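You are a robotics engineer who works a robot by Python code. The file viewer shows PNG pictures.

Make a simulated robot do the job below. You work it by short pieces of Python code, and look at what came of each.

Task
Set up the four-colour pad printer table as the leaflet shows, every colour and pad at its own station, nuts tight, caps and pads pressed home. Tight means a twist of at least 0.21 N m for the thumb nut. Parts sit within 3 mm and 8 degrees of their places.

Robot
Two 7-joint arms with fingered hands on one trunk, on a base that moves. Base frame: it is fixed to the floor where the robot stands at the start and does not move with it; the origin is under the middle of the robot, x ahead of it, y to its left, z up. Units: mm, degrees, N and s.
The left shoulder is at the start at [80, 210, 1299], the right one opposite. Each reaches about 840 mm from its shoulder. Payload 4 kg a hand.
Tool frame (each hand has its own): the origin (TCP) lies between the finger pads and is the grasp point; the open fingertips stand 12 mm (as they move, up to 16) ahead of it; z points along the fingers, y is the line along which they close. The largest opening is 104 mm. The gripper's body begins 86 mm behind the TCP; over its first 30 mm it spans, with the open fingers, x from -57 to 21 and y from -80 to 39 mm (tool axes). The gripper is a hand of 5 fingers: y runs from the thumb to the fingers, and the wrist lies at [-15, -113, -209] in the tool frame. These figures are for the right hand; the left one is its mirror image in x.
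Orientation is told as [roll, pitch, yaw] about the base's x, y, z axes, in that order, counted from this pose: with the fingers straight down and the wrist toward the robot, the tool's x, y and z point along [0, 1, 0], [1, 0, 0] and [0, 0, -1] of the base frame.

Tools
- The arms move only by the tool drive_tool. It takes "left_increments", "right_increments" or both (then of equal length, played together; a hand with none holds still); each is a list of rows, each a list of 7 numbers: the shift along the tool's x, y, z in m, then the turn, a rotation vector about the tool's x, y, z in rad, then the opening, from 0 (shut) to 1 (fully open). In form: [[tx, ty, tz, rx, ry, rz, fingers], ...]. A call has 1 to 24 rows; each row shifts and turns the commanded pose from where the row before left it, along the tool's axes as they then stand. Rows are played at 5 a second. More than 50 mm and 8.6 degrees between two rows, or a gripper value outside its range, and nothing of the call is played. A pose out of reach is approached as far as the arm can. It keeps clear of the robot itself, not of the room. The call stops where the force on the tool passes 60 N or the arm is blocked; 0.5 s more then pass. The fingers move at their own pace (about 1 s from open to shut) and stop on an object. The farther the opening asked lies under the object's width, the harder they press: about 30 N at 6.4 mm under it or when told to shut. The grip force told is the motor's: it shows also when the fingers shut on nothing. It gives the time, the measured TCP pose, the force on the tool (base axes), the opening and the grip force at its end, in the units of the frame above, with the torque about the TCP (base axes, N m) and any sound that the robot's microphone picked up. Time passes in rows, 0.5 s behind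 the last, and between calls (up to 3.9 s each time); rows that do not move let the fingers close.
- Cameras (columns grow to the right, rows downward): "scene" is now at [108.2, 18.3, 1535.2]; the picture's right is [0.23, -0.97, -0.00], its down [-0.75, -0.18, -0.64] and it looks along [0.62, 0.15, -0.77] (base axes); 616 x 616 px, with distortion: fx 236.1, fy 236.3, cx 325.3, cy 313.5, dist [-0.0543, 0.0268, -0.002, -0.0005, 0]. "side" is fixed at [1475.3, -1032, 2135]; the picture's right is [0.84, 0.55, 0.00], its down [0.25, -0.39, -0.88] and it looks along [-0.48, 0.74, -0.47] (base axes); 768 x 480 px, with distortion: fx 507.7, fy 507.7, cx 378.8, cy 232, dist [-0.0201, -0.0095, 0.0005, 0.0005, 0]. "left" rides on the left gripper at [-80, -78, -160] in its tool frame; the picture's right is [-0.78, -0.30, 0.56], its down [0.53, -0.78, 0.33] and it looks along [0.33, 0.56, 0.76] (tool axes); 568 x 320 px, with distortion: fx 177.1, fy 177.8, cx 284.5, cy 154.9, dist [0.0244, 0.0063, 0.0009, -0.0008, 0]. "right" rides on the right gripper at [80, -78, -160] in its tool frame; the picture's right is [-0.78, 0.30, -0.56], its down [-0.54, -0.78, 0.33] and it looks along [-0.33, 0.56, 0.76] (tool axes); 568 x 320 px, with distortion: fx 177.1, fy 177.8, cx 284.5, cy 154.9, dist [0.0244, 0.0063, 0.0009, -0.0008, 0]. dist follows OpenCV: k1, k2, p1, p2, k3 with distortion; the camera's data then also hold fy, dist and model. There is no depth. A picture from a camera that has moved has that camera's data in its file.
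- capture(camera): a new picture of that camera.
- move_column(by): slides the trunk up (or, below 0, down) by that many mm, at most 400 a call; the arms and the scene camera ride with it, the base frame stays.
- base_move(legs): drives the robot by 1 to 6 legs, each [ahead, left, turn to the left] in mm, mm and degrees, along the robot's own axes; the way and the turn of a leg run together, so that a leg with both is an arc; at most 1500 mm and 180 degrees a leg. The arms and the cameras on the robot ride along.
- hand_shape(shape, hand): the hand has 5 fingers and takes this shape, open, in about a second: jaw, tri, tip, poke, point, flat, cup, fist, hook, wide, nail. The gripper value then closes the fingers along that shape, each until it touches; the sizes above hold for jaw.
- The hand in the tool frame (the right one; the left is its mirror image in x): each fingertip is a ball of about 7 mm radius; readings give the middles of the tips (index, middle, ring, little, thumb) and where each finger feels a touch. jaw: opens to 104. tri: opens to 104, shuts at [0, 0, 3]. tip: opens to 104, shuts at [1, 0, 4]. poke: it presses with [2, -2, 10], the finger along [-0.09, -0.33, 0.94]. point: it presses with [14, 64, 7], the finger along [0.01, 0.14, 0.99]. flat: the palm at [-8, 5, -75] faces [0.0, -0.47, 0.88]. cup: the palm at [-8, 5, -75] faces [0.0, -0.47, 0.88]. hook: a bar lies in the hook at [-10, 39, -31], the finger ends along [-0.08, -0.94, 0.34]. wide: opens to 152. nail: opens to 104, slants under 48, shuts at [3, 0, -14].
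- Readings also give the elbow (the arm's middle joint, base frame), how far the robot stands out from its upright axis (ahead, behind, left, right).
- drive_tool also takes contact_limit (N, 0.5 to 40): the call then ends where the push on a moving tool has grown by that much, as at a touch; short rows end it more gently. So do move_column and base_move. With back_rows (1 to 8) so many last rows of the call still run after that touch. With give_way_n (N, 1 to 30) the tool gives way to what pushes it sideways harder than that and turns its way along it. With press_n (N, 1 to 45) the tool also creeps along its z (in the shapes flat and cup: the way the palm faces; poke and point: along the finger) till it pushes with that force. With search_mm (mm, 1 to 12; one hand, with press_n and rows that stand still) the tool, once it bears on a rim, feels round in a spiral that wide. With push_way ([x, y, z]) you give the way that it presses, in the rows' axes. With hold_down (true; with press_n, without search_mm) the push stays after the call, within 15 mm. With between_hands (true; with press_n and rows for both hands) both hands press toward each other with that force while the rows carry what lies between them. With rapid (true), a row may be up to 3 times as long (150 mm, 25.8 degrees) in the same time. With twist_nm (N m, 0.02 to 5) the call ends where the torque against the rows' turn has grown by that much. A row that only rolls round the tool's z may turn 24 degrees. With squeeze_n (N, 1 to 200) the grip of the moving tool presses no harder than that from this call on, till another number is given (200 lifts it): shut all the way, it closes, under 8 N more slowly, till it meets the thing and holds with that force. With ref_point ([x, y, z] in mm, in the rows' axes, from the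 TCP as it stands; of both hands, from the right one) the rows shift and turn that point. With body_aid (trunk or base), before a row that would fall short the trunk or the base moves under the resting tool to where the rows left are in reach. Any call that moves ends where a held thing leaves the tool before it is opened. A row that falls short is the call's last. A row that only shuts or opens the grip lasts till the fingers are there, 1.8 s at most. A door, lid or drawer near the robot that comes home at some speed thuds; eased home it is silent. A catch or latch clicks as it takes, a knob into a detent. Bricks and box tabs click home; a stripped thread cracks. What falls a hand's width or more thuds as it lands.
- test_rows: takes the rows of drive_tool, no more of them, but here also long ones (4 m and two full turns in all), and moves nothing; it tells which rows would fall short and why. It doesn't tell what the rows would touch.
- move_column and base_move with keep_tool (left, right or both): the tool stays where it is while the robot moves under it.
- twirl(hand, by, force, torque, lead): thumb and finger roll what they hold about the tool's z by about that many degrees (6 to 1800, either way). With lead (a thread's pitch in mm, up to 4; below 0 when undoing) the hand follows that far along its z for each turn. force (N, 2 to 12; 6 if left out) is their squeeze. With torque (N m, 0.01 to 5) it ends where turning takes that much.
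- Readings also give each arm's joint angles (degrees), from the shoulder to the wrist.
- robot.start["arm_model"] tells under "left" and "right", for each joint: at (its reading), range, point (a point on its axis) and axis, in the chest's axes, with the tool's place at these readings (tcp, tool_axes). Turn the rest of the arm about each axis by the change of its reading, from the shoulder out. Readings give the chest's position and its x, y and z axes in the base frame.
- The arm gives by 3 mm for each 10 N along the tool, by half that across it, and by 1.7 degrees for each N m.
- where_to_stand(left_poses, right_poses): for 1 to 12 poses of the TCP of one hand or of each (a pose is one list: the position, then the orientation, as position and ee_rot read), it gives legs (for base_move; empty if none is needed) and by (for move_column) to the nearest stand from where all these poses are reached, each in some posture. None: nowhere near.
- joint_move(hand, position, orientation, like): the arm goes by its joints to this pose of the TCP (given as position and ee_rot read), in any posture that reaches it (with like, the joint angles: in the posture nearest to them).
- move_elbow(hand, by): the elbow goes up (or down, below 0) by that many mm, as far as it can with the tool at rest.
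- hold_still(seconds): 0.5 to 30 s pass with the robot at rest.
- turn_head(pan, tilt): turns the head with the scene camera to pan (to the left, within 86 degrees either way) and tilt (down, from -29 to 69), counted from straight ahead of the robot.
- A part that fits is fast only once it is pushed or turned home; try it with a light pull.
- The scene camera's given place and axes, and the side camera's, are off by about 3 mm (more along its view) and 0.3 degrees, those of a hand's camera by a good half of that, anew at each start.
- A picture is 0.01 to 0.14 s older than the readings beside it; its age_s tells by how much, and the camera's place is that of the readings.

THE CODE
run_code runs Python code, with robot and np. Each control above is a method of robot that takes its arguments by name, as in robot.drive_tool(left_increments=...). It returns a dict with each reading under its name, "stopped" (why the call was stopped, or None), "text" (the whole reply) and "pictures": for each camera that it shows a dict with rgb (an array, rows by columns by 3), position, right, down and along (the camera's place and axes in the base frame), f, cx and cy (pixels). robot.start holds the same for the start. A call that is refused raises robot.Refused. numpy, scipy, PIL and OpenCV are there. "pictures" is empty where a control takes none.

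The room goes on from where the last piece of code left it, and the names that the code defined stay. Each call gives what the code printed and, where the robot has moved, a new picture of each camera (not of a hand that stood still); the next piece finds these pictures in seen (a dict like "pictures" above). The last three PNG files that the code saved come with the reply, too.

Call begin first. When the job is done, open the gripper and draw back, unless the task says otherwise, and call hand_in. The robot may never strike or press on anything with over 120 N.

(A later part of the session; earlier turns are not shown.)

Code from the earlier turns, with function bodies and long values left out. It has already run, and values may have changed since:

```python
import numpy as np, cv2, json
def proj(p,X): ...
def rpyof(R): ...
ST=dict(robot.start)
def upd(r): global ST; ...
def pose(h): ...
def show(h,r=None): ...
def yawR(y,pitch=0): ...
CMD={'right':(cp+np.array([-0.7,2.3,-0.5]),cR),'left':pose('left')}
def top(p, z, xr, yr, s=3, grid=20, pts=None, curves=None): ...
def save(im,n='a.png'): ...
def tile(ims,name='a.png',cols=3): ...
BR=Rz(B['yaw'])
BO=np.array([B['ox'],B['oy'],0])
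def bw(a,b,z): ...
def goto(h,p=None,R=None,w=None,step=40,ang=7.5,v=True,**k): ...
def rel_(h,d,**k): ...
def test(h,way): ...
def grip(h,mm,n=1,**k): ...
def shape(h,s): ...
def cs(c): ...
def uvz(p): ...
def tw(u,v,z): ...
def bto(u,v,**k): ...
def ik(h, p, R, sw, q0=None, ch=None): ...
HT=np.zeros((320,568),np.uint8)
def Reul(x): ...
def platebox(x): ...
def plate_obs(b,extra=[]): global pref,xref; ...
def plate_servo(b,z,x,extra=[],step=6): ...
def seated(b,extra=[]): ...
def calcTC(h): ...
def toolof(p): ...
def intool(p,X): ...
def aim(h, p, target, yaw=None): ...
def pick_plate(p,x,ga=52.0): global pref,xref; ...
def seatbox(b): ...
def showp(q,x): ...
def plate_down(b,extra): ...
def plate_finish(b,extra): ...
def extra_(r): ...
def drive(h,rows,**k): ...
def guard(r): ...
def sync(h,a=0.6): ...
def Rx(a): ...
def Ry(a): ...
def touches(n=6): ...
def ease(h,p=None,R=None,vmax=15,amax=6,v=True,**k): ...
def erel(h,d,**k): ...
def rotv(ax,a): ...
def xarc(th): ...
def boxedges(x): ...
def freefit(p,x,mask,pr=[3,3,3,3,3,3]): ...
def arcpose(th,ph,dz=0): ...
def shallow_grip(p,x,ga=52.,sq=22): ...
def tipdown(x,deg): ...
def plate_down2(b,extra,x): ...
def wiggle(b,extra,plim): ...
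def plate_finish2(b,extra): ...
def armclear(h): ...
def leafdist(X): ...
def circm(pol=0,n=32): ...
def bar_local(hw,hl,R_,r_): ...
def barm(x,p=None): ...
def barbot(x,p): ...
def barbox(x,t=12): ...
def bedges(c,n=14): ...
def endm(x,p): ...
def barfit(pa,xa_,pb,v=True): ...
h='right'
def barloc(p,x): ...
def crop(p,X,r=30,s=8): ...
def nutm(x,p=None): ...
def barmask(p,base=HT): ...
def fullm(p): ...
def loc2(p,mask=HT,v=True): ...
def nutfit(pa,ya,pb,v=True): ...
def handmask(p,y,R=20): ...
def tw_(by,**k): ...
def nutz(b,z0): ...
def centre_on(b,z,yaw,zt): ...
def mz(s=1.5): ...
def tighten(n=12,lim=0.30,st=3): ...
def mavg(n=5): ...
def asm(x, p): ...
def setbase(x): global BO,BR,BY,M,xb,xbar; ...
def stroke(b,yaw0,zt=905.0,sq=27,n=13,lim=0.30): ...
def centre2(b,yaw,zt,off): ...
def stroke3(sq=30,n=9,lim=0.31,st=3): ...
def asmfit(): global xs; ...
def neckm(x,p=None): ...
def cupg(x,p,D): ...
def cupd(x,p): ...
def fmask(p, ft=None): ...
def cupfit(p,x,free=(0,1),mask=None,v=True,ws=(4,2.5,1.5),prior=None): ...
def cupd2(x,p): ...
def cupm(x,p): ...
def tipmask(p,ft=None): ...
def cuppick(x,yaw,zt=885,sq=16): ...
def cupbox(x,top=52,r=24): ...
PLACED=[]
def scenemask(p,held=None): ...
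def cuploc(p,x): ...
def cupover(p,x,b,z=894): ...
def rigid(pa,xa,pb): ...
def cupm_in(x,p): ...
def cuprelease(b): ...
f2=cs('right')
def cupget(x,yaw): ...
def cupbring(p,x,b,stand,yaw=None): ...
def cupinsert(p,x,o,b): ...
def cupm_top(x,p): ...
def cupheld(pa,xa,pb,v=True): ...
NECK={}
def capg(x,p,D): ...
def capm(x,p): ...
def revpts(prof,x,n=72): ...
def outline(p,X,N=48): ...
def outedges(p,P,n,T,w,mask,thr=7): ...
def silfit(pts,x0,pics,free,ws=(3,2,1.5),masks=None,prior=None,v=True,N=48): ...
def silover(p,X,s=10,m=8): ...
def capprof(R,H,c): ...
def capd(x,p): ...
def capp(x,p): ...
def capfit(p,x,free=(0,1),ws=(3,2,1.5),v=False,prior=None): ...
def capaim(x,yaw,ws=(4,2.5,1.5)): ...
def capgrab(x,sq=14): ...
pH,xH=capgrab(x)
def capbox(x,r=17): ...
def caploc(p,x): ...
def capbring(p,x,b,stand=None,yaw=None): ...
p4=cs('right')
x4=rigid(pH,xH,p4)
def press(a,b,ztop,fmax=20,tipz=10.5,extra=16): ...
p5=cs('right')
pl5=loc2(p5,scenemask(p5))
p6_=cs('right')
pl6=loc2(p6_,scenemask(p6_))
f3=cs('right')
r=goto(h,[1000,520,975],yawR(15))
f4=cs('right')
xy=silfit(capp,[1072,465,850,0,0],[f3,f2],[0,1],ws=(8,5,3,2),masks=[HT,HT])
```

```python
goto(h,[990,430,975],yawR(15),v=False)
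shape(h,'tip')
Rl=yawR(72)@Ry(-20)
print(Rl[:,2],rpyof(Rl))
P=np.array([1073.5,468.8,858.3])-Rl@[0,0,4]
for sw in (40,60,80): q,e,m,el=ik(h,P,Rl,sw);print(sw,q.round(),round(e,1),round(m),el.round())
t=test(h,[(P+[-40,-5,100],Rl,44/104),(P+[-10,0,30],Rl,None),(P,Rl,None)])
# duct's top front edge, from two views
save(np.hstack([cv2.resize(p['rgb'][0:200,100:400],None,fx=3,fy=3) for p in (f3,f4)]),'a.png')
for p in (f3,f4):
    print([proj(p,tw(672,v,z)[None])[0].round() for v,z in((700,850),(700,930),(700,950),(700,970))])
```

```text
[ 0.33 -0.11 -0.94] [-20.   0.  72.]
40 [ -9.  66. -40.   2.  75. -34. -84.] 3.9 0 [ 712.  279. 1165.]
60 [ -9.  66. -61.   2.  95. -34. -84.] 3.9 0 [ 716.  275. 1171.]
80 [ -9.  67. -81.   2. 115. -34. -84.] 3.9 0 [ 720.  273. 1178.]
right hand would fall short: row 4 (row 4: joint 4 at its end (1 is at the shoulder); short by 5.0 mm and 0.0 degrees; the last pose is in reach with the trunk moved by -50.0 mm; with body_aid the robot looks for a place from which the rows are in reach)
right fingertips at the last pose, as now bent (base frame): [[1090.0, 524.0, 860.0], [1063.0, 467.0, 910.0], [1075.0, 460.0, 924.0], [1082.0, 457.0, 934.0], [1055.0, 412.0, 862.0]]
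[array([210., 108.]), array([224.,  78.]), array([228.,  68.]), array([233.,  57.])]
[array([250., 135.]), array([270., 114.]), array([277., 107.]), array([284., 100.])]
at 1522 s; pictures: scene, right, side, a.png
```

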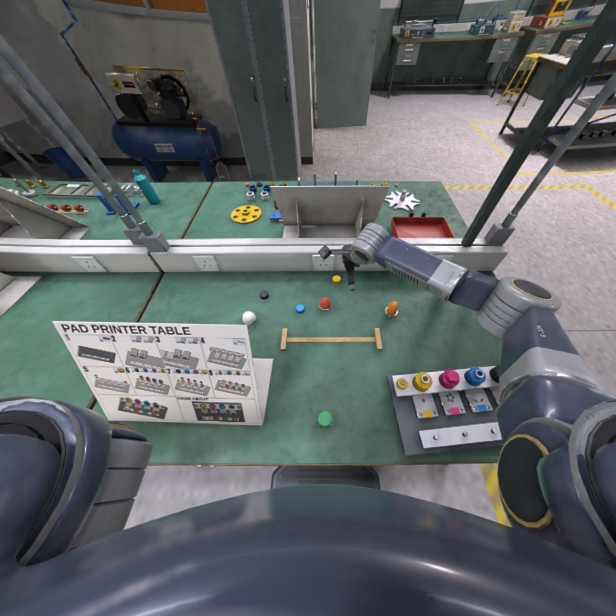

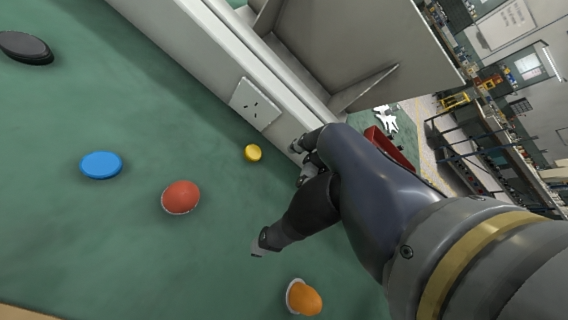

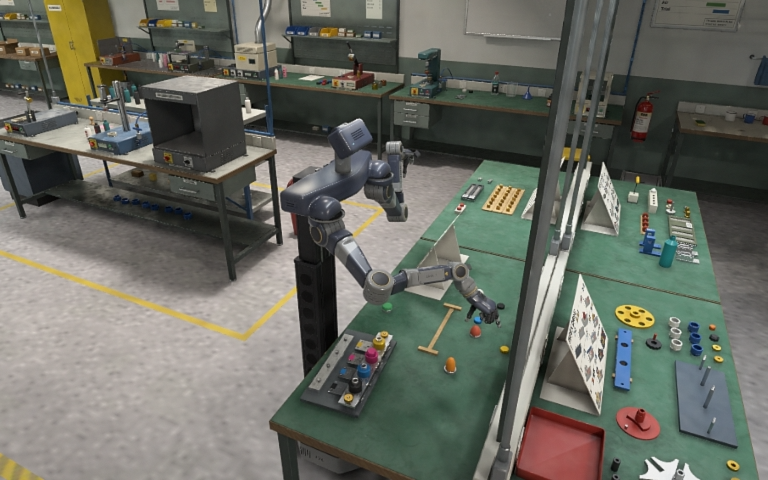

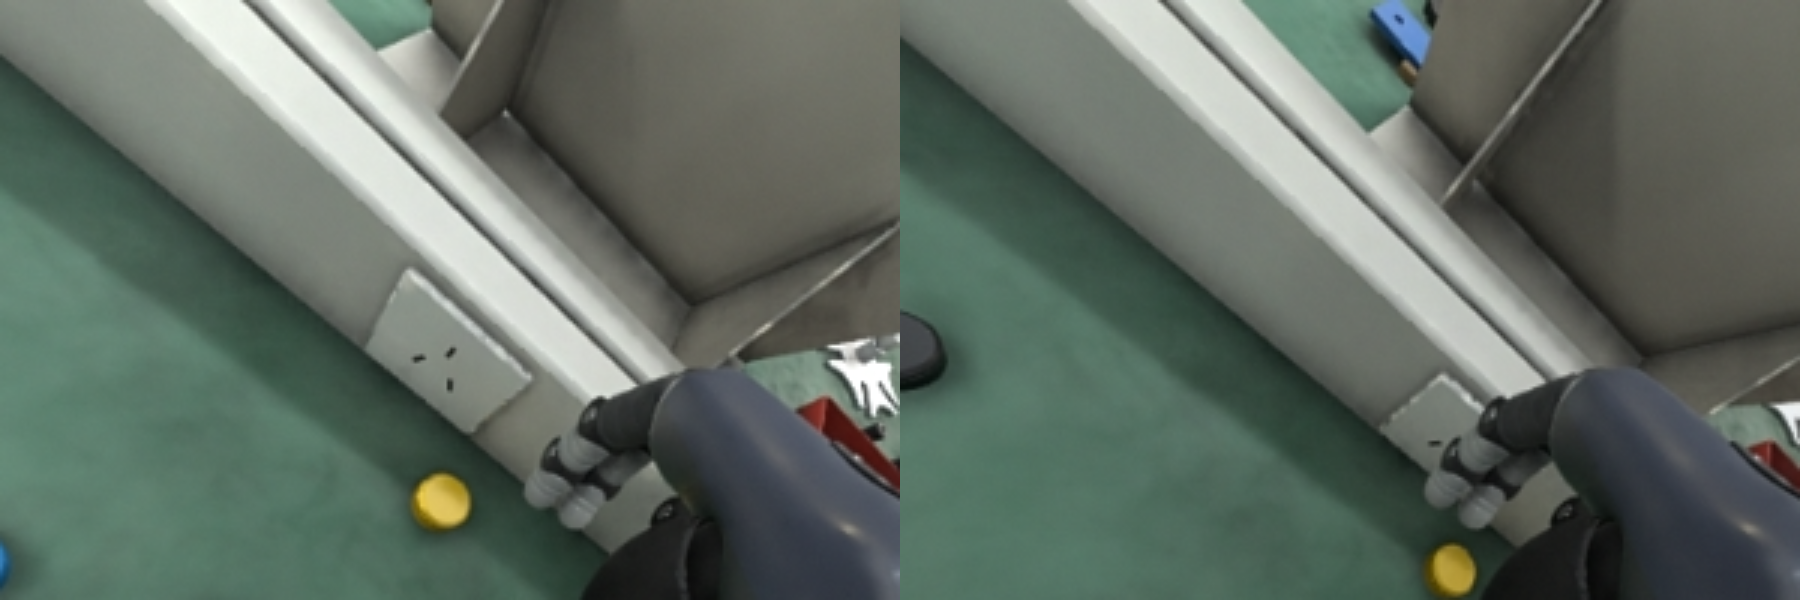

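```python
grip(h,44)
r=bto(-92,700,keep_tool='right')
r=upd(robot.move_column(by=-50,keep_tool='right'));CMD[h]=pose(h);CMD['left']=pose('left')
print(ST['chest position'],ST['right_joint angles'],ST['right_elbow'],armclear(h))
t=test(h,[(P+[-40,-5,100],Rl,44/104),(P+[-10,0,30],Rl,None),(P,Rl,None)])
r=goto(h,P+[-40,-5,100],Rl,w=44/104);print(armclear(h))
r=goto(h,P+[-14,0,36],step=15,contact_limit=4);guard(r)
p=cs('right');x=capfit(p,np.r_[xy[:2],850,0,0],ws=(4,2.5,1.5),v=True)
save(silover(p,capp(x,p),8,25),'a.png')
```

```text
base [351.5, 490.1, 7.2] [-93.71 698.35] None
[355.8, 494.6, 1254.8] [35.2, 74.3, -84.6, 78.5, 50.8, -61.9, 39.7] [705.3, 140.6, 1170.0] 316.73044662187283
every row is in reach
right fingertips at the last pose, as now bent (base frame): [[1082.0, 497.0, 858.0], [1063.0, 468.0, 909.0], [1074.0, 462.0, 922.0], [1081.0, 458.0, 932.0], [1064.0, 441.0, 858.0]]
right p [1031.0, 463.8, 960.2] rot [-19.9, 0.2, 71.9] F [-0.7, 0.8, 0.5] M [-0.01, 0.01, 0.03] w 44.1 g 0.0 stop: None
    meas-cmd [-1.2  -0.42 -1.86] [-0.16  0.16 -0.1 ] q [29.1, 73.7, -83.2, 61.2, 80.6, -47.2, -43.5] elb [718.9, 170.3, 1169.6]
356.73319634951787
right p [1058.8, 469.8, 898.3] rot [-19.8, 0.2, 71.8] F [0.4, 0.2, -0.5] M [-0.01, 0.01, -0.01] w 44.1 g 0.0 stop: None
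    meas-cmd [0.6  0.58 0.24] [-0.13  0.25 -0.2 ] q [21.8, 68.9, -81.6, 46.0, 84.8, -42.1, -55.1] elb [724.3, 207.4, 1140.0]
 sil [1072.66  467.67  850.      0.      0.  ] n [48] med px 0.23
at 1536 s; pictures: scene, right, left, side, a.png
```

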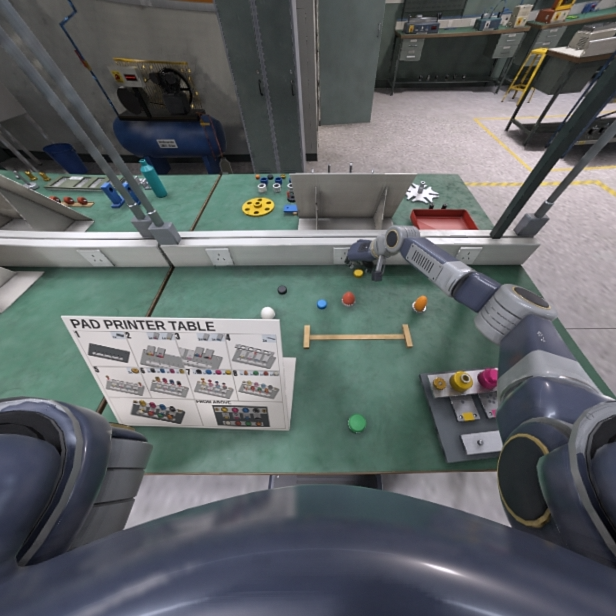

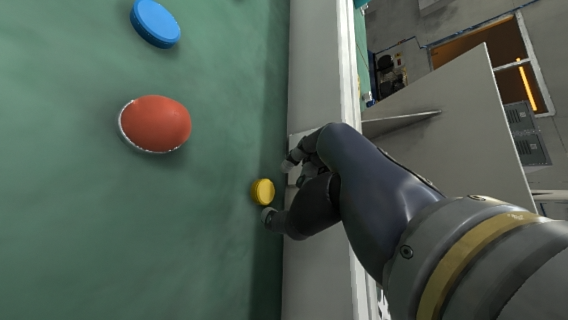

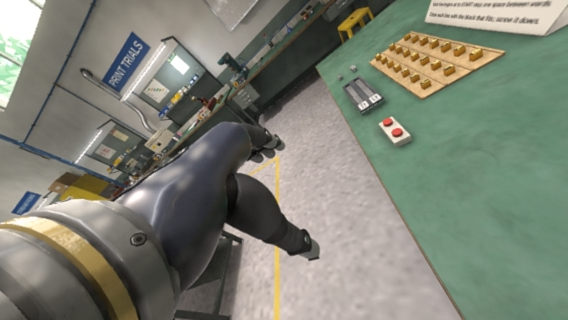

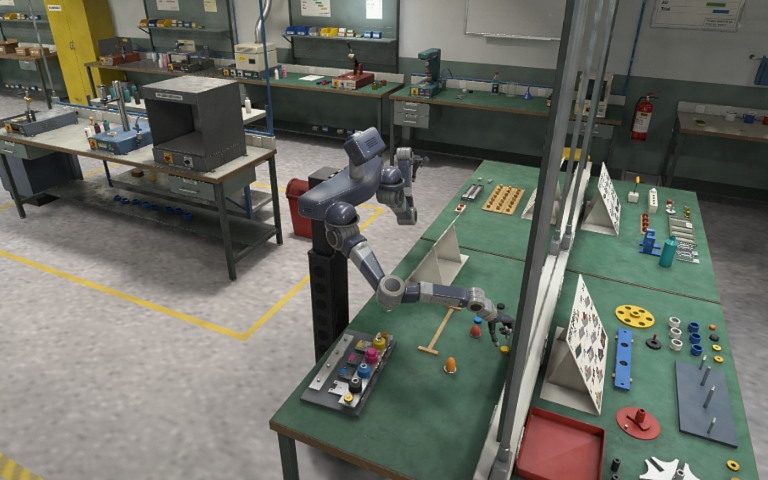

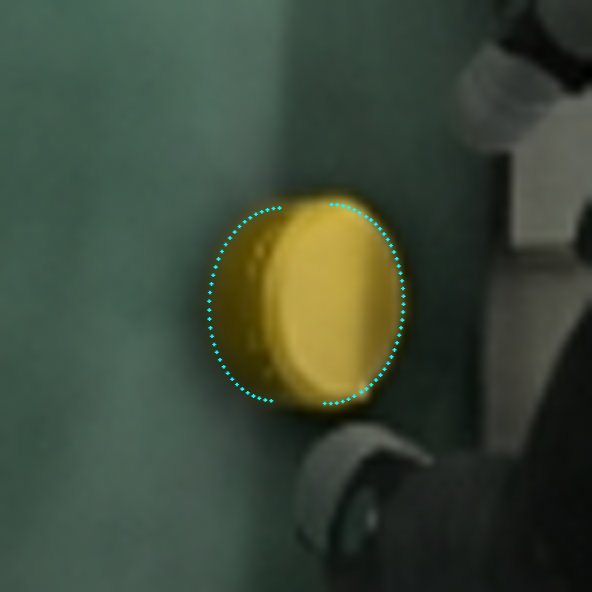

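```python
def pinchoff(p,x,hz=8.3):
    return intool(p,np.array(x[:3])+[0,0,hz])-[0,0,4]
def toward(p,x,hz): 
    t,R=toolof(p);return CMD[h][0]+(np.array(x[:3])+[0,0,hz])-(t+R@[0,0,4])
guard(goto(h,toward(p,x,13),step=4,contact_limit=4))
p=cs('right');x=capfit(p,x,v=True);print(pinchoff(p,x))
goto(h,toward(p,x,12),v=False)
r=rel_(h,[0,0,-7],step=0.7,contact_limit=3);print(r.get('right_touch'),r['right_fingertips'])
rel_(h,[0,0,1.0],v=False)
p=cs('right');x=capfit(p,x,v=True);print(pinchoff(p,x))
save(silover(p,capp(x,p),8,25),'a.png')
```

```text
right p [1071.2, 468.6, 867.6] rot [-19.8, 0.2, 71.8] F [-0.3, -0.2, -0.7] M [0.02, 0.03, 0.0] w 44.1 g 0.0 stop: None
    meas-cmd [ 0.51 -0.24  0.  ] [-0.13  0.25 -0.2 ] q [17.0, 66.6, -79.3, 36.1, 89.2, -39.8, -64.0] elb [726.7, 227.4, 1126.1]
 sil [1072.45  468.75  850.      0.      0.  ] n [47] med px 0.09
[ 0.92 -0.25  4.65]
right p [1072.5, 469.2, 862.8] rot [-19.9, 0.2, 71.8] F [-0.4, -0.3, -0.2] M [0.0, 0.0, 0.0] w 44.6 g 0.0 stop: stopped in row 8 (right hand): the force on the tool changed by as much as was asked; the commanded pose now lies on the row's line, as far along as the tool got
    meas-cmd [1.22 0.82 0.  ] [-0.16  0.16 -0.2 ] q [16.5, 66.1, -78.8, 35.0, 89.4, -39.6, -65.1] elb [723.8, 231.4, 1127.2]
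None [[-0.4, 29.9, 4.2], [-9.3, -4.7, -46.9], [-24.6, -7.3, -56.4], [-35.9, -8.0, -62.0], [-0.1, -30.0, 2.5]]
 sil [1073.58  468.57  850.      0.      0.  ] n [44] med px 0.12
[-0.7   0.28  1.15]
at 1544 s; pictures: scene, right, side, a.png
```

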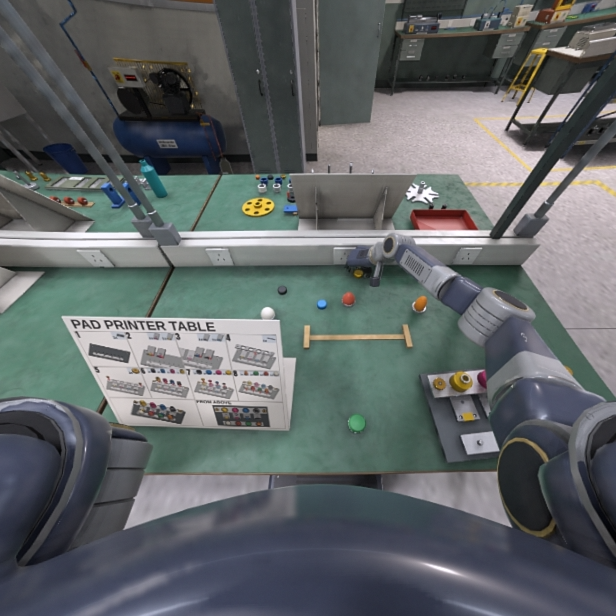

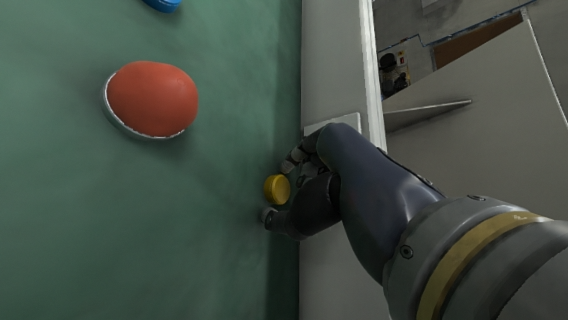

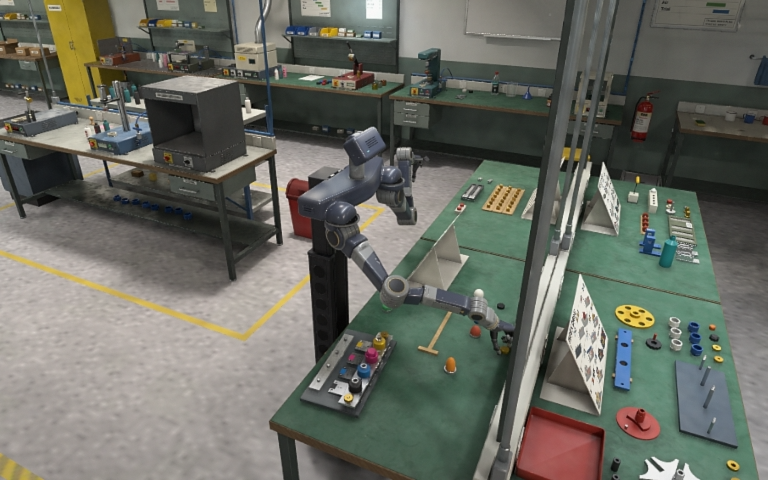

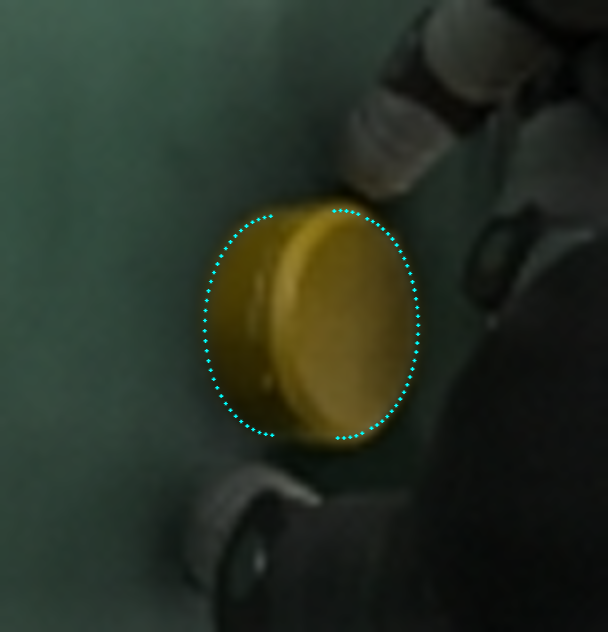

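```python
rel_(h,[0.7,-0.1,-0.4],v=False)
r=grip(h,0,n=3,squeeze_n=8);show(h,r);print(r['right_fingertips'],r.get('right_touch'))
assert 24<r['right_width']<34
pa=cs('right');xa=capfit(pa,x,v=True);print(pinchoff(pa,xa))
z0=CMD[h][0][2]
erel(h,[-3,0,8],vmax=4,v=False)
cp=CMD[h][0];ease(h,[1008,405,cp[2]],vmax=14)
pb=cs('right');xr=rigid(pa,xa,pb);xb_=capfit(pb,xr,(0,1,3,4),ws=(2,1.5),v=True,prior=[1,1,1,3,3])
r=rel_(h,[0,0,-10],step=0.8,contact_limit=2.5)
grip(h,44,n=1)
rel_(h,[-10,0,50],step=10,v=False)
p=cs('right');x=capfit(p,np.r_[xr[:2],850,0,0],ws=(4,2.5,1.5),v=True)
tile([silover(pb,capp(xb_,pb),10,14),silover(p,capp(x,p),10,14)],'a.png',2)
```

```text
right p [1072.8, 468.2, 862.5] rot [-19.9, 0.2, 71.8] F [0.8, -0.4, -0.2] M [0.0, -0.03, -0.02] w 27.7 g 7.9 stop: None
[[0.1, 21.1, 4.7], [-9.1, -2.7, -56.3], [-24.9, -7.0, -64.1], [-36.7, -7.1, -68.8], [-0.6, -21.0, 3.3]] [[-0.1, 15.4, 3.2], None, None, None, [0.5, -15.7, 3.3]]
 sil [1074.66  468.7   850.      0.      0.  ] n [33] med px 0.10
[0.32 0.05 0.26]
right p [1007.2, 404.9, 870.7] rot [-19.9, 0.2, 71.8] F [0.9, -0.4, -0.5] M [0.02, 0.0, 0.02] w 27.7 g 8.1 stop: None
    meas-cmd [-0.8 -0.1 -0.7] [-0.16  0.16 -0.2 ] q [38.9, 63.1, -87.0, 63.0, 79.4, -41.1, -53.7] elb [677.0, 138.1, 1117.2]
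 sil [1008.97  404.01  858.73   -0.29   -0.7 ] n [32] med px 0.06
right p [1007.4, 405.7, 862.8] rot [-19.9, 0.1, 71.8] F [0.3, -0.3, 1.4] M [0.0, 0.01, -0.02] w 26.7 g 7.9 stop: None
    meas-cmd [-0.6  0.7  1.4] [-0.06  0.13 -0.2 ] q [38.4, 62.1, -86.9, 61.8, 79.4, -40.4, -54.7] elb [675.1, 139.7, 1111.4]
right p [1006.1, 406.0, 868.2] rot [-19.8, 0.2, 71.8] F [0.0, -1.2, -0.1] M [0.02, 0.04, 0.01] w 43.0 g 0.0 stop: stopped in row 3 (right hand): the held thing left the tool; the commanded pose is now the measured one
Traceback (most recent call last):
  File "code17", line 25, in rel_
    def rel_(h,d,**k): return goto(h,CMD[h][0]+np.array(d,float),**k)
                              ~~~~^^^^^^^^^^^^^^^^^^^^^^^^^^^^^^^^^^^
  File "code17", line 24, in goto
    return path(h,[(p0 if p is None else p,Ra if R is None else R,w)],step,ang,v,**k)
  File "code17", line 18, in path
    r=drive(h,rows[i:i+24],**k)
  File "code40", line 11, in drive
    if r['stopped'] and not('changed by as much' in r['stopped'] or 'twist_nm' in k or 'search_mm' in k): show(h,r);raise Exception('STOP: '+r['stopped'])
                                                                                                                    ^^^^^^^^^^^^^^^^^^^^^^^^^^^^^^^^^^^^^^
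Exception: STOP: stopped in row 3 (right hand): the held thing left the tool; the commanded pose is now the measured one
at 1559 s; pictures: scene, right, side
```

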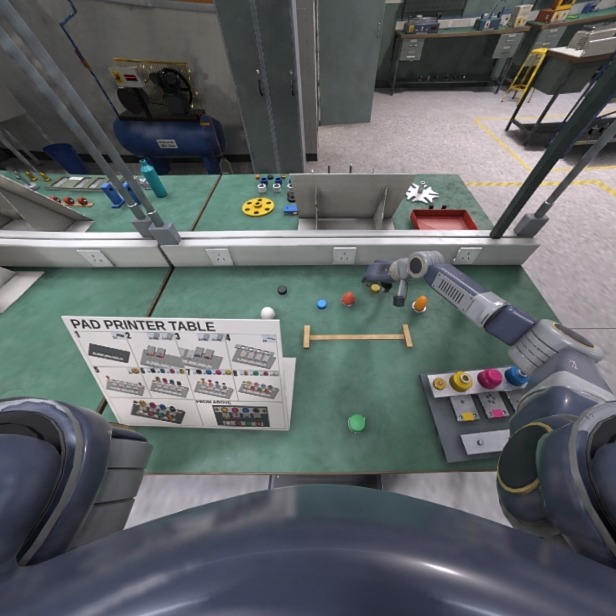

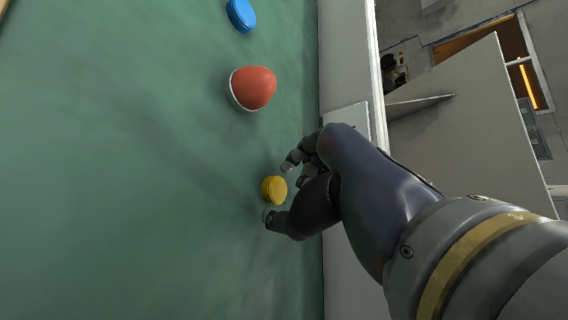

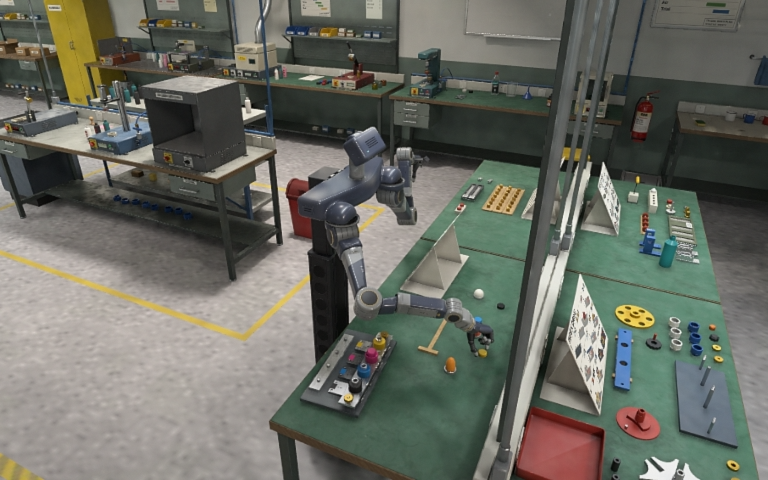

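```python
CMD[h]=(pose(h)[0],Rl)
rel_(h,[-10,0,70],step=14,v=False)
goto(h,[1005,404,950],yawR(15),v=False)
shape(h,'tri')
goto(h,[1008,404,935],w=46/104,v=False)
p,x=capaim(np.r_[xr[:2],850,0,0],15)
rel_(h,[0,0,0.5],v=False)
pH,xH=capgrab(x)
```

```text
sil [1010.32  405.79  850.      0.      0.  ] n [44] med px 0.28
 cap [1010.35  406.56] [ 0.53 -1.35 17.72]
right p [1010.0, 407.8, 861.6] rot [0.0, -0.1, 14.9] F [0.6, -0.4, 2.0] M [0.0, 0.01, 0.01] w 46.1 g 0.1 stop: None
    meas-cmd [-0.97  1.14  1.97] [ 0.03 -0.1  -0.28] q [33.9, 60.6, -84.7, 65.1, 42.1, -49.2, 32.3] elb [682.4, 159.4, 1104.8]
 cap [1010.75  405.96] [-0.32 -0.61 11.62]
right p [1009.2, 405.6, 862.0] rot [0.1, 0.1, 15.0] F [-0.1, -0.8, 0.7] M [-0.01, 0.02, 0.03] w 26.1 g 13.5 stop: None
[[9.5, 18.1, 3.7], [-8.3, 19.5, 4.0], [-24.8, -7.7, -57.8], [-35.8, -7.9, -64.1], [0.5, -21.2, 3.0]] [[5.4, 13.8, 4.1], [-7.5, 16.0, 4.9], None, None, [-0.1, -16.7, 3.6]]
 sil [1009.06  405.7   850.      0.      0.  ] n [18] med px 0.12
 in tool [-0.73 -0.66 11.88]
 sil [1009.56  407.47  877.      0.05   -0.09] n [23] med px 0.11
 in tool [ 0.09 -0.25 11.88] 24.0 9.8
at 1579 s; pictures: scene, right, side, a.png
```

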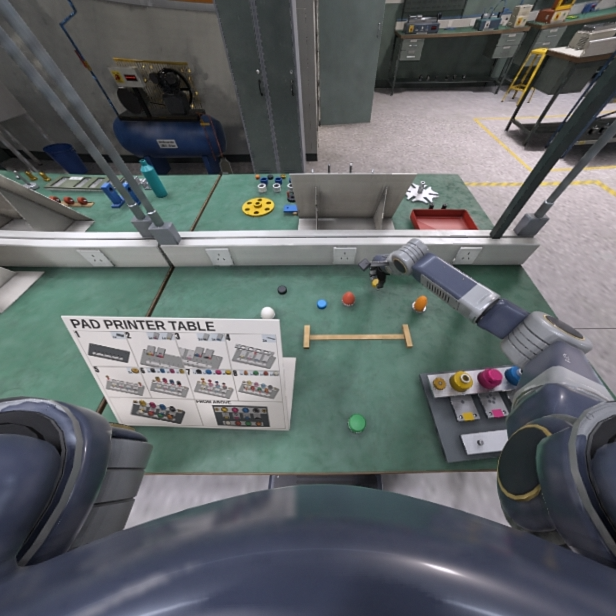

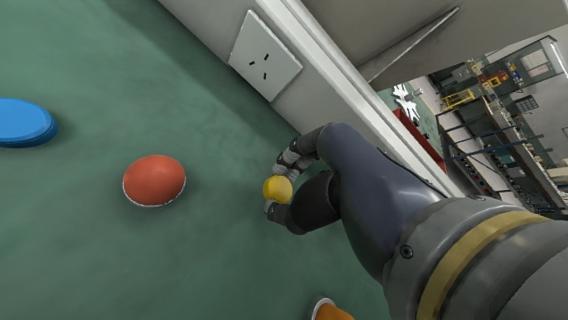

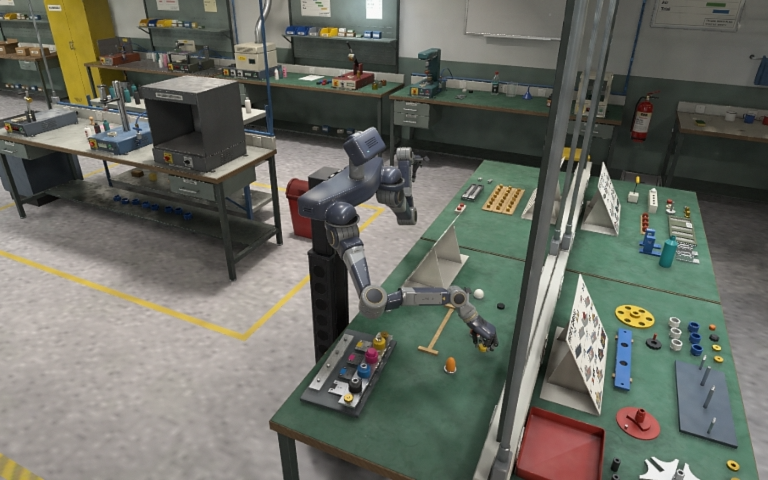

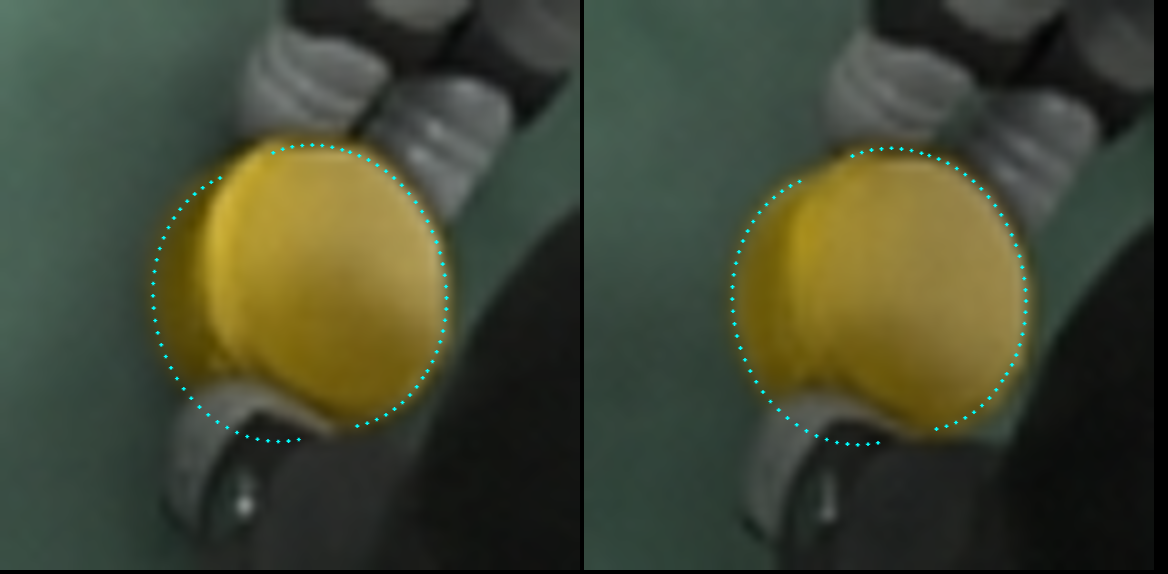

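```python
cp,cR=CMD[h];ease(h,[cp[0]-20,cp[1],940],vmax=15,v=False)
r=upd(robot.move_column(by=50));guard(r);CMD[h]=pose(h);CMD['left']=pose('left')
pm=cs('right');xm_=capfit(pm,rigid(pH,xH,pm),ws=(2,1.5),v=True);print(intool(pm,xm_[:3]),ST['right_grip_force'])
p3,x3,o=capbring(pH,xH,114,(-240,450))
```

```text
sil [990.21 406.28 978.57   0.15  -0.07] n [24] med px 0.22
[ 0.36 -0.57 11.88] 9.8
base [243.3, 224.3, 7.0] [-234.37  448.21] None
 loc [-0.12 -1.34  0.18  0.12 -0.03  0.03] n 113 med 0.19
 cap foot [ 77.87 115.63 964.31] axis [-0.  0.  1.]
right p [688.1, 194.9, 948.2] rot [-0.1, 0.2, 12.7] F [-1.8, 0.6, 0.2] M [0.0, 0.03, 0.01] w 24.2 g 9.6 stop: None
    meas-cmd [-1.74  2.05 -0.49] [-0.14  0.17  0.22] q [45.4, 52.3, -101.2, 111.8, 18.0, -78.3, 65.0] elb [519.6, -135.8, 1120.0]
 loc [ 0.71 -1.42 -0.83  0.13 -0.02 -0.03] n 102 med 0.18
 cap foot [ 77.08 113.98 936.5 ] axis [-0.  0.  1.]
 loc [-0.   -1.04 -0.6   0.08 -0.01  0.01] n 93 med 0.14
 cap foot [ 77.23 113.92 930.43] axis [0. 0. 1.]
at 1595 s; pictures: scene, right, left, side, b.png
```

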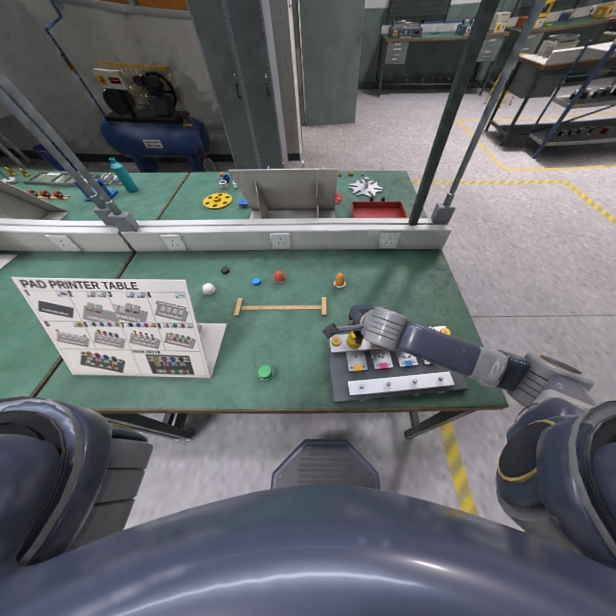

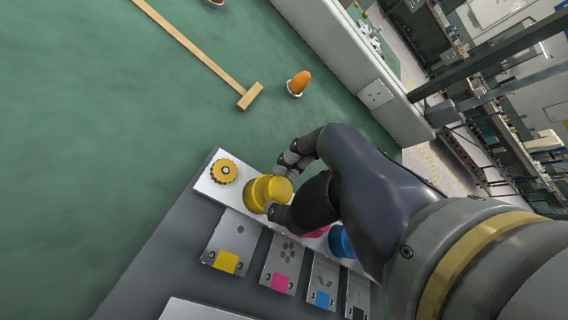

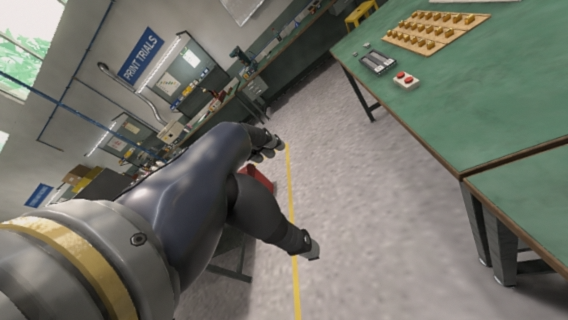

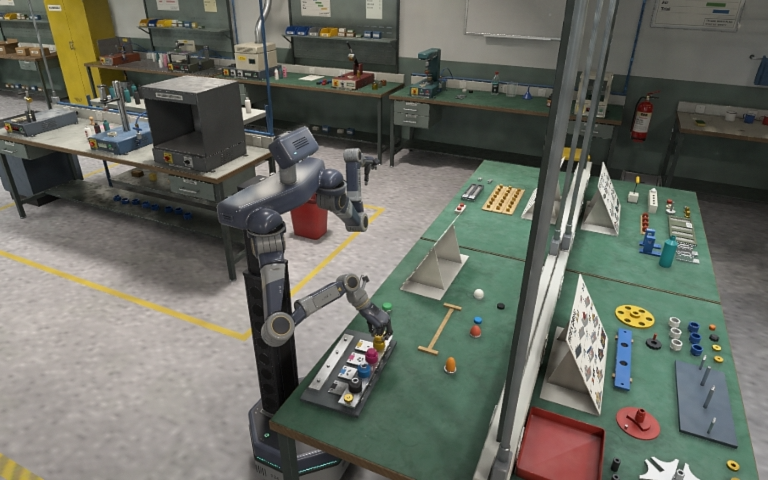

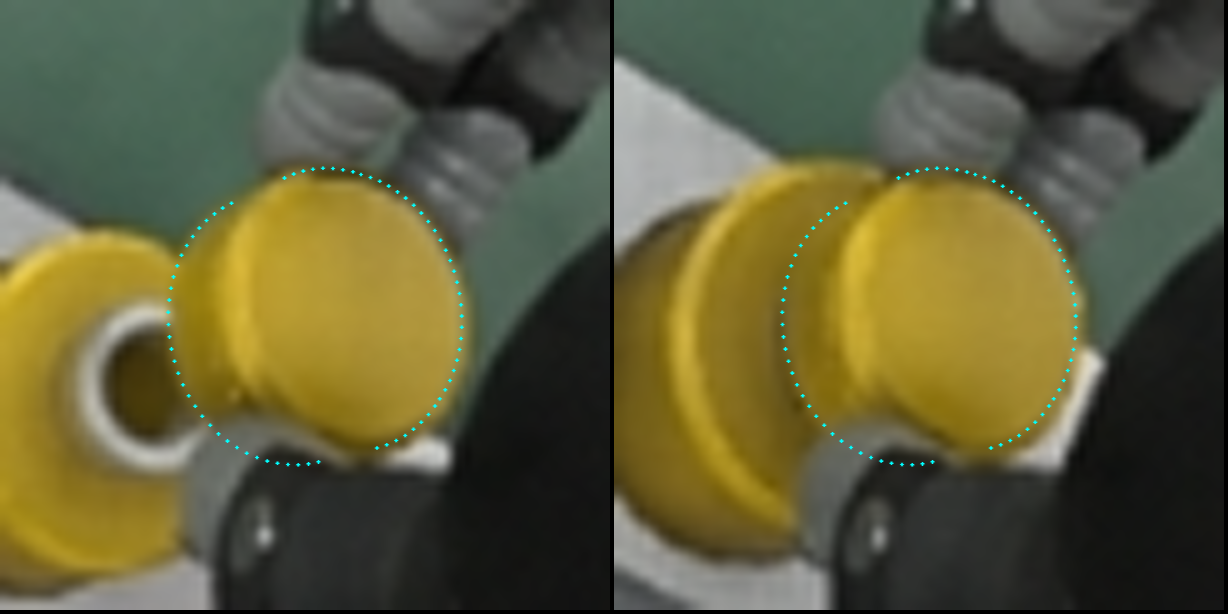

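```python
def capset(pH,xH,o,b,da=0.0):
    N=NECK[b];d=bw(N[0]+da,N[1],0)-o;d[2]=0
    rel_(h,d*0.9,v=False)
    r=rel_(h,[0,0,915-o[2]],step=0.9,contact_limit=4);snap_='snap' in r['text']
    p4=cs('right');x4=rigid(pH,xH,p4);pl,o,R=caploc(p4,x4)
    r=upd(robot.hold_still(seconds=0.6));print(r['right_mean force'],r.get('right_touch'),extra_(r));snap_|='snap' in r['text']
    save(silover(p4,capp(x4,p4),10,20),'a.png')
    return snap_,o
sn,o=capset(pH,xH,o,114,0.3);print(sn)
```

```text
>> ['heard: snap']
right p [689.0, 196.2, 930.5] rot [-0.1, 0.2, 12.7] F [-1.4, 1.2, 1.4] M [0.02, 0.05, -0.01] w 24.6 g 14.0 stop: stopped in row 16 (right hand): the force on the tool changed by as much as was asked; the commanded pose now lies on the row's line, as far along as the tool got
    meas-cmd [-2.03  3.56 -0.02] [-0.14  0.17  0.22] q [46.3, 50.6, -103.3, 109.7, 15.8, -75.6, 65.1] elb [512.0, -138.6, 1113.2]
 loc [ 0.03 -0.28 -0.38  0.01  0.    0.04] n 83 med 0.18
 cap foot [ 78.28 113.98 919.15] axis [0. 0. 1.]
[-0.87, 1.12, 2.18] [[6.2, 13.2, 4.8], [-7.5, 13.6, 4.0], None, None, [0.4, -15.7, 2.7]] []
True
at 1602 s; pictures: scene, right, side, a.png
```

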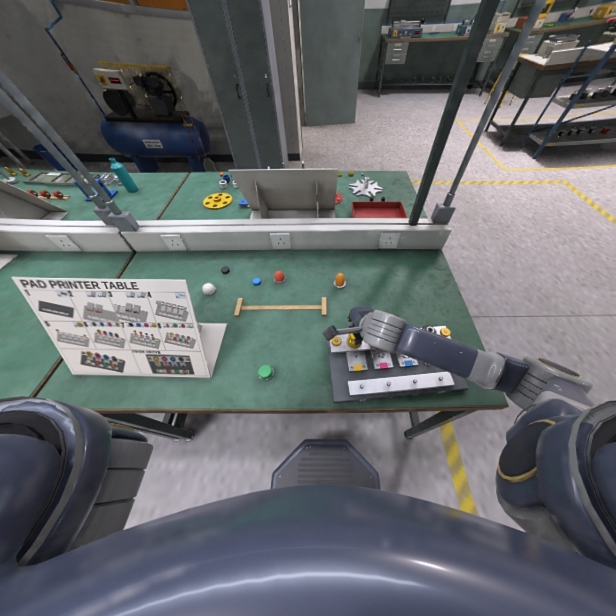

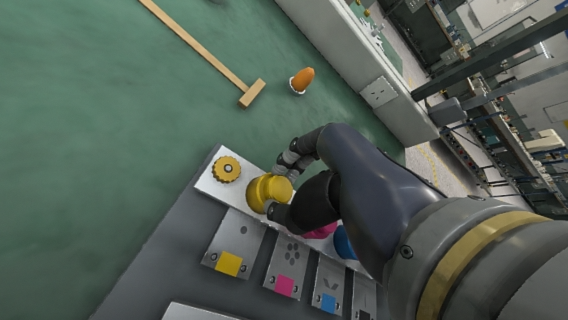

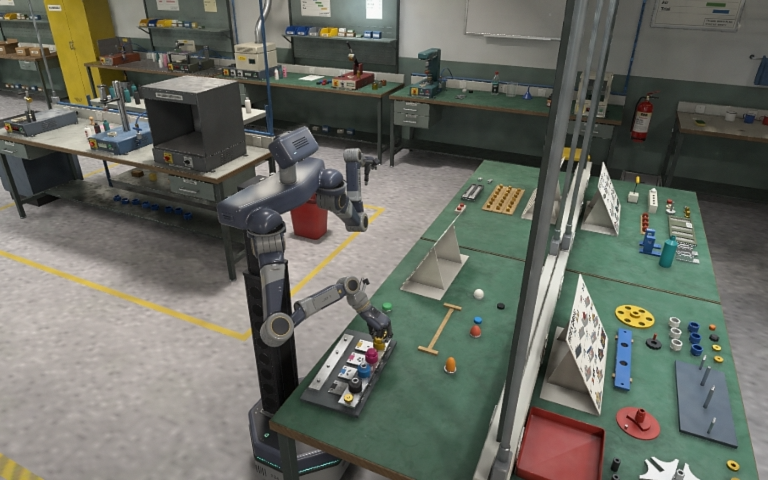

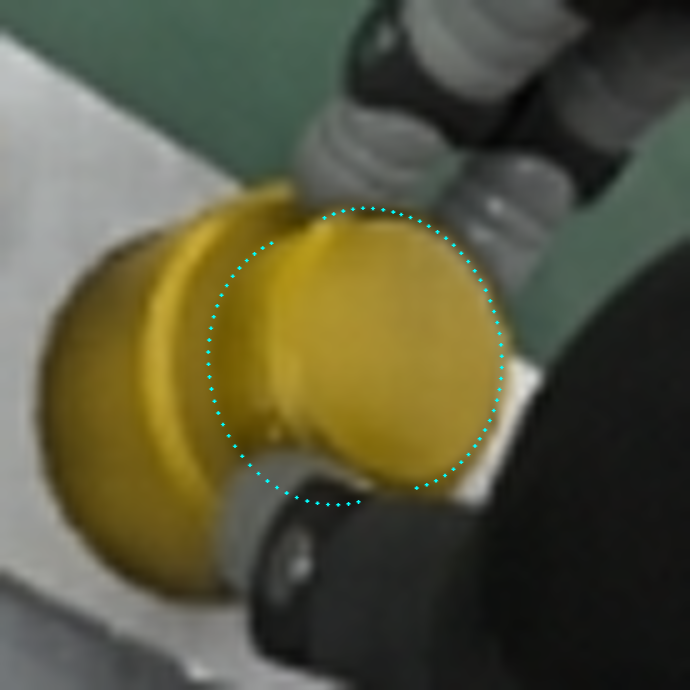

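```python
def capdone(b):
    grip(h,44,n=3)
    rel_(h,[0,0,28],step=8,v=False)
    grip(h,3,n=2,squeeze_n=8)
    press(NECK[b][0],NECK[b][1],933,fmax=16,tipz=11)
    grip(h,46)
    PLACED.append((capbox(np.r_[bw(NECK[b][0],b,919),0,0])-BO)@BR)
capdone(114)
goto(h,[840,200,1000],yawR(10),v=False)
r=bto(-95,720)
print(ST['right_position'],ST['right_joint angles'],ST['right_elbow'],armclear(h))
r=goto(h,[905,540,970],yawR(10));f5=cs('right');print(armclear(h))
xbl=silfit(capp,[918.7,581,850,0,0],[f5,f4],[0,1],ws=(6,4,3,2),masks=[HT,HT])
xbk=silfit(capp,[962.6,725,850,0,0],[f5,f4],[0,1],ws=(6,4,3,2),masks=[HT,HT])
tile([silover(f5,capp(x,f5),8,14) for x in (xbl,xbk)],'a.png',2)
```

```text
touch at 945.7 [-0.4, -0.8, 0.5] [None, None, None, None, [3.2, -13.2, 12.7]]
  z 945.3 F [0.0, 0.5, 4.0] tips [9.4, 9.7, 2.5] [-9.0, 9.3, 3.1] [-0.2, -8.8, 3.0]
  z 944.6 F [-0.4, 0.2, 9.4] tips [9.0, 7.3, 2.4] [-8.6, 6.4, 3.6] [0.0, -6.5, 1.7]
  z 945.0 F [1.2, -1.1, 12.5] tips [8.6, 8.5, 3.9] [-8.6, 8.9, 3.8] [-0.6, -8.9, 2.6]
  z 946.1 F [1.8, 1.2, 16.2] tips [9.0, 8.6, 4.1] [-8.3, 9.1, 3.9] [0.0, -10.0, 2.8]
 touch again at 945.5
base [340.7, 510.2, 8.0] [-101.91  719.65] None
[942.4, 498.7, 1001.4] [29.5, 64.1, -79.7, 84.5, 34.9, -72.0, 50.8] [692.1, 195.0, 1168.8] 230.1239754710086
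right p [904.3, 539.3, 970.2] rot [-0.3, -0.1, 10.0] F [-0.3, -0.3, 0.5] M [0.01, 0.02, -0.03] w 44.9 g 0.0 stop: None
    meas-cmd [-0.7 -0.7  0.2] [-0.28 -0.15 -0.  ] q [24.3, 59.1, -82.4, 86.5, 27.0, -74.6, 59.6] elb [688.2, 221.6, 1143.8]
166.56541172115934
 sil [917.87 581.89 850.     0.     0.  ] n [46, 48] med px 0.42
 sil [961.32 725.19 850.     0.     0.  ] n [48, 48] med px 0.46
at 1628 s; pictures: scene, right, left, side, a.png
```

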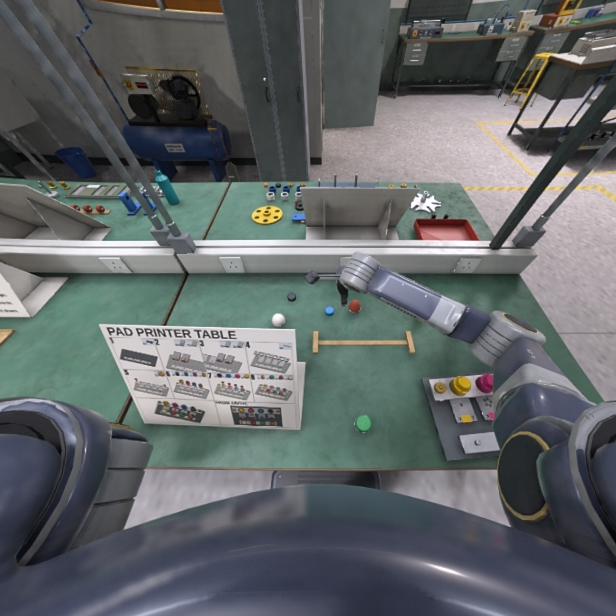

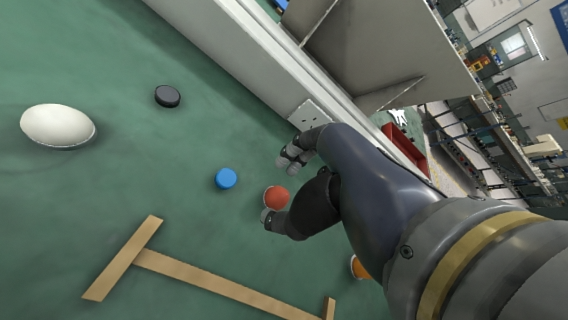

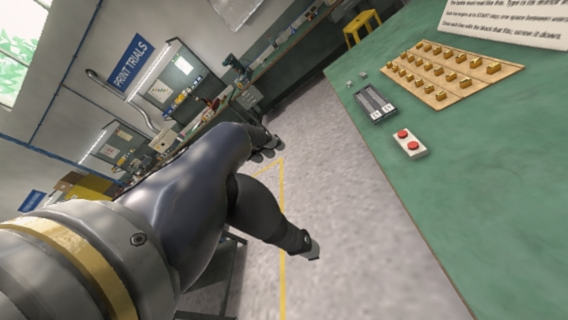

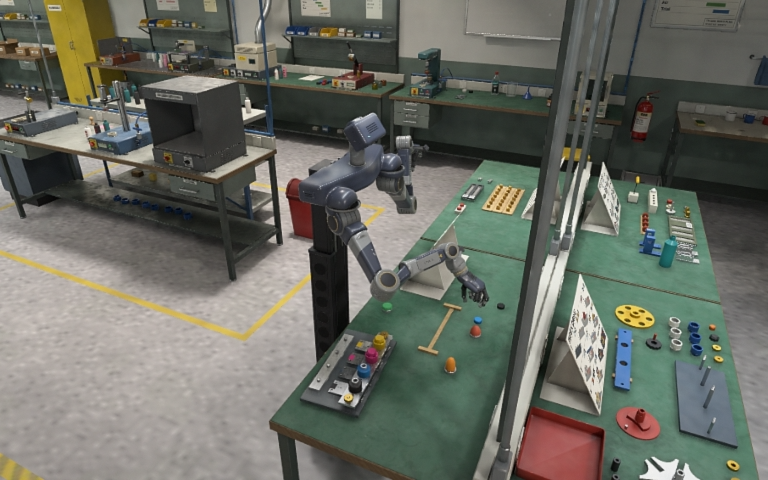

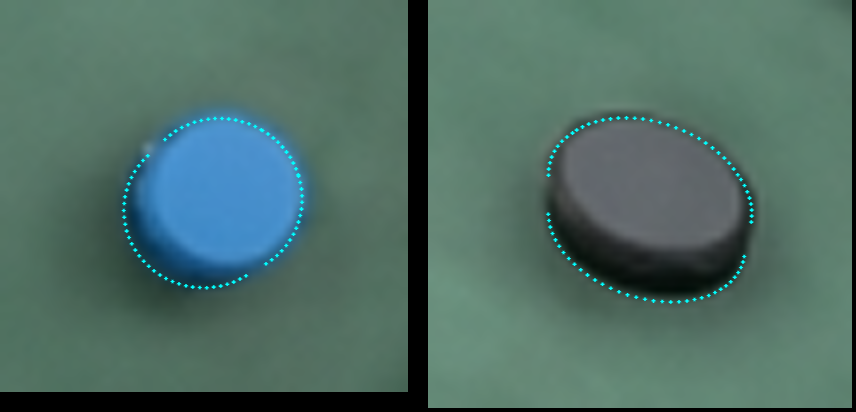

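```python
r=goto(h,[xbl[0],xbl[1],945],yawR(18),v=False);print(armclear(h))
p,x=capaim(xbl,18);print(armclear(h))
rel_(h,[0,0,0.6],v=False)
pH,xH=capgrab(x)
```

```text
158.05541635955979
 sil [916.97 582.48 850.     0.     0.  ] n [47] med px 0.23
 cap [916.86 580.44] [-1.19 -1.01 17.93]
right p [918.3, 580.3, 861.9] rot [-0.1, 0.1, 18.2] F [-0.2, -0.2, -0.1] M [-0.03, 0.0, 0.04] w 46.0 g 0.1 stop: stopped in row 9 (right hand): the force on the tool changed by as much as was asked; the commanded pose now lies on the row's line, as far along as the tool got
    meas-cmd [-0.53 -1.65 -0.01] [-0.13  0.06  0.13] q [15.7, 52.5, -85.7, 66.5, 23.4, -54.1, 55.0] elb [679.6, 262.7, 1121.0]
 cap [917.76 581.09] [ 1.04 -0.97 11.44]
161.9331014252127
right p [918.3, 580.2, 862.2] rot [-0.1, 0.1, 18.2] F [0.1, -0.5, 0.6] M [0.02, 0.0, -0.02] w 25.2 g 14.3 stop: None
[[9.2, 18.8, 3.9], [-8.7, 18.8, 4.2], [-24.7, -7.3, -59.9], [-35.8, -8.1, -66.0], [0.3, -20.8, 2.5]] [[6.8, 14.7, 4.4], [-7.5, 14.8, 4.1], None, None, [0.0, -14.6, 3.3]]
 sil [919.07 581.38 850.     0.     0.  ] n [22] med px 0.14
 in tool [ 1.03  0.33 11.98]
 sil [917.89 581.55 877.35  -0.08   0.01] n [21] med px 0.17
 in tool [ 0.82  0.11 11.98] 25.0 14.2
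at 1644 s; pictures: scene, right, side, a.png
```

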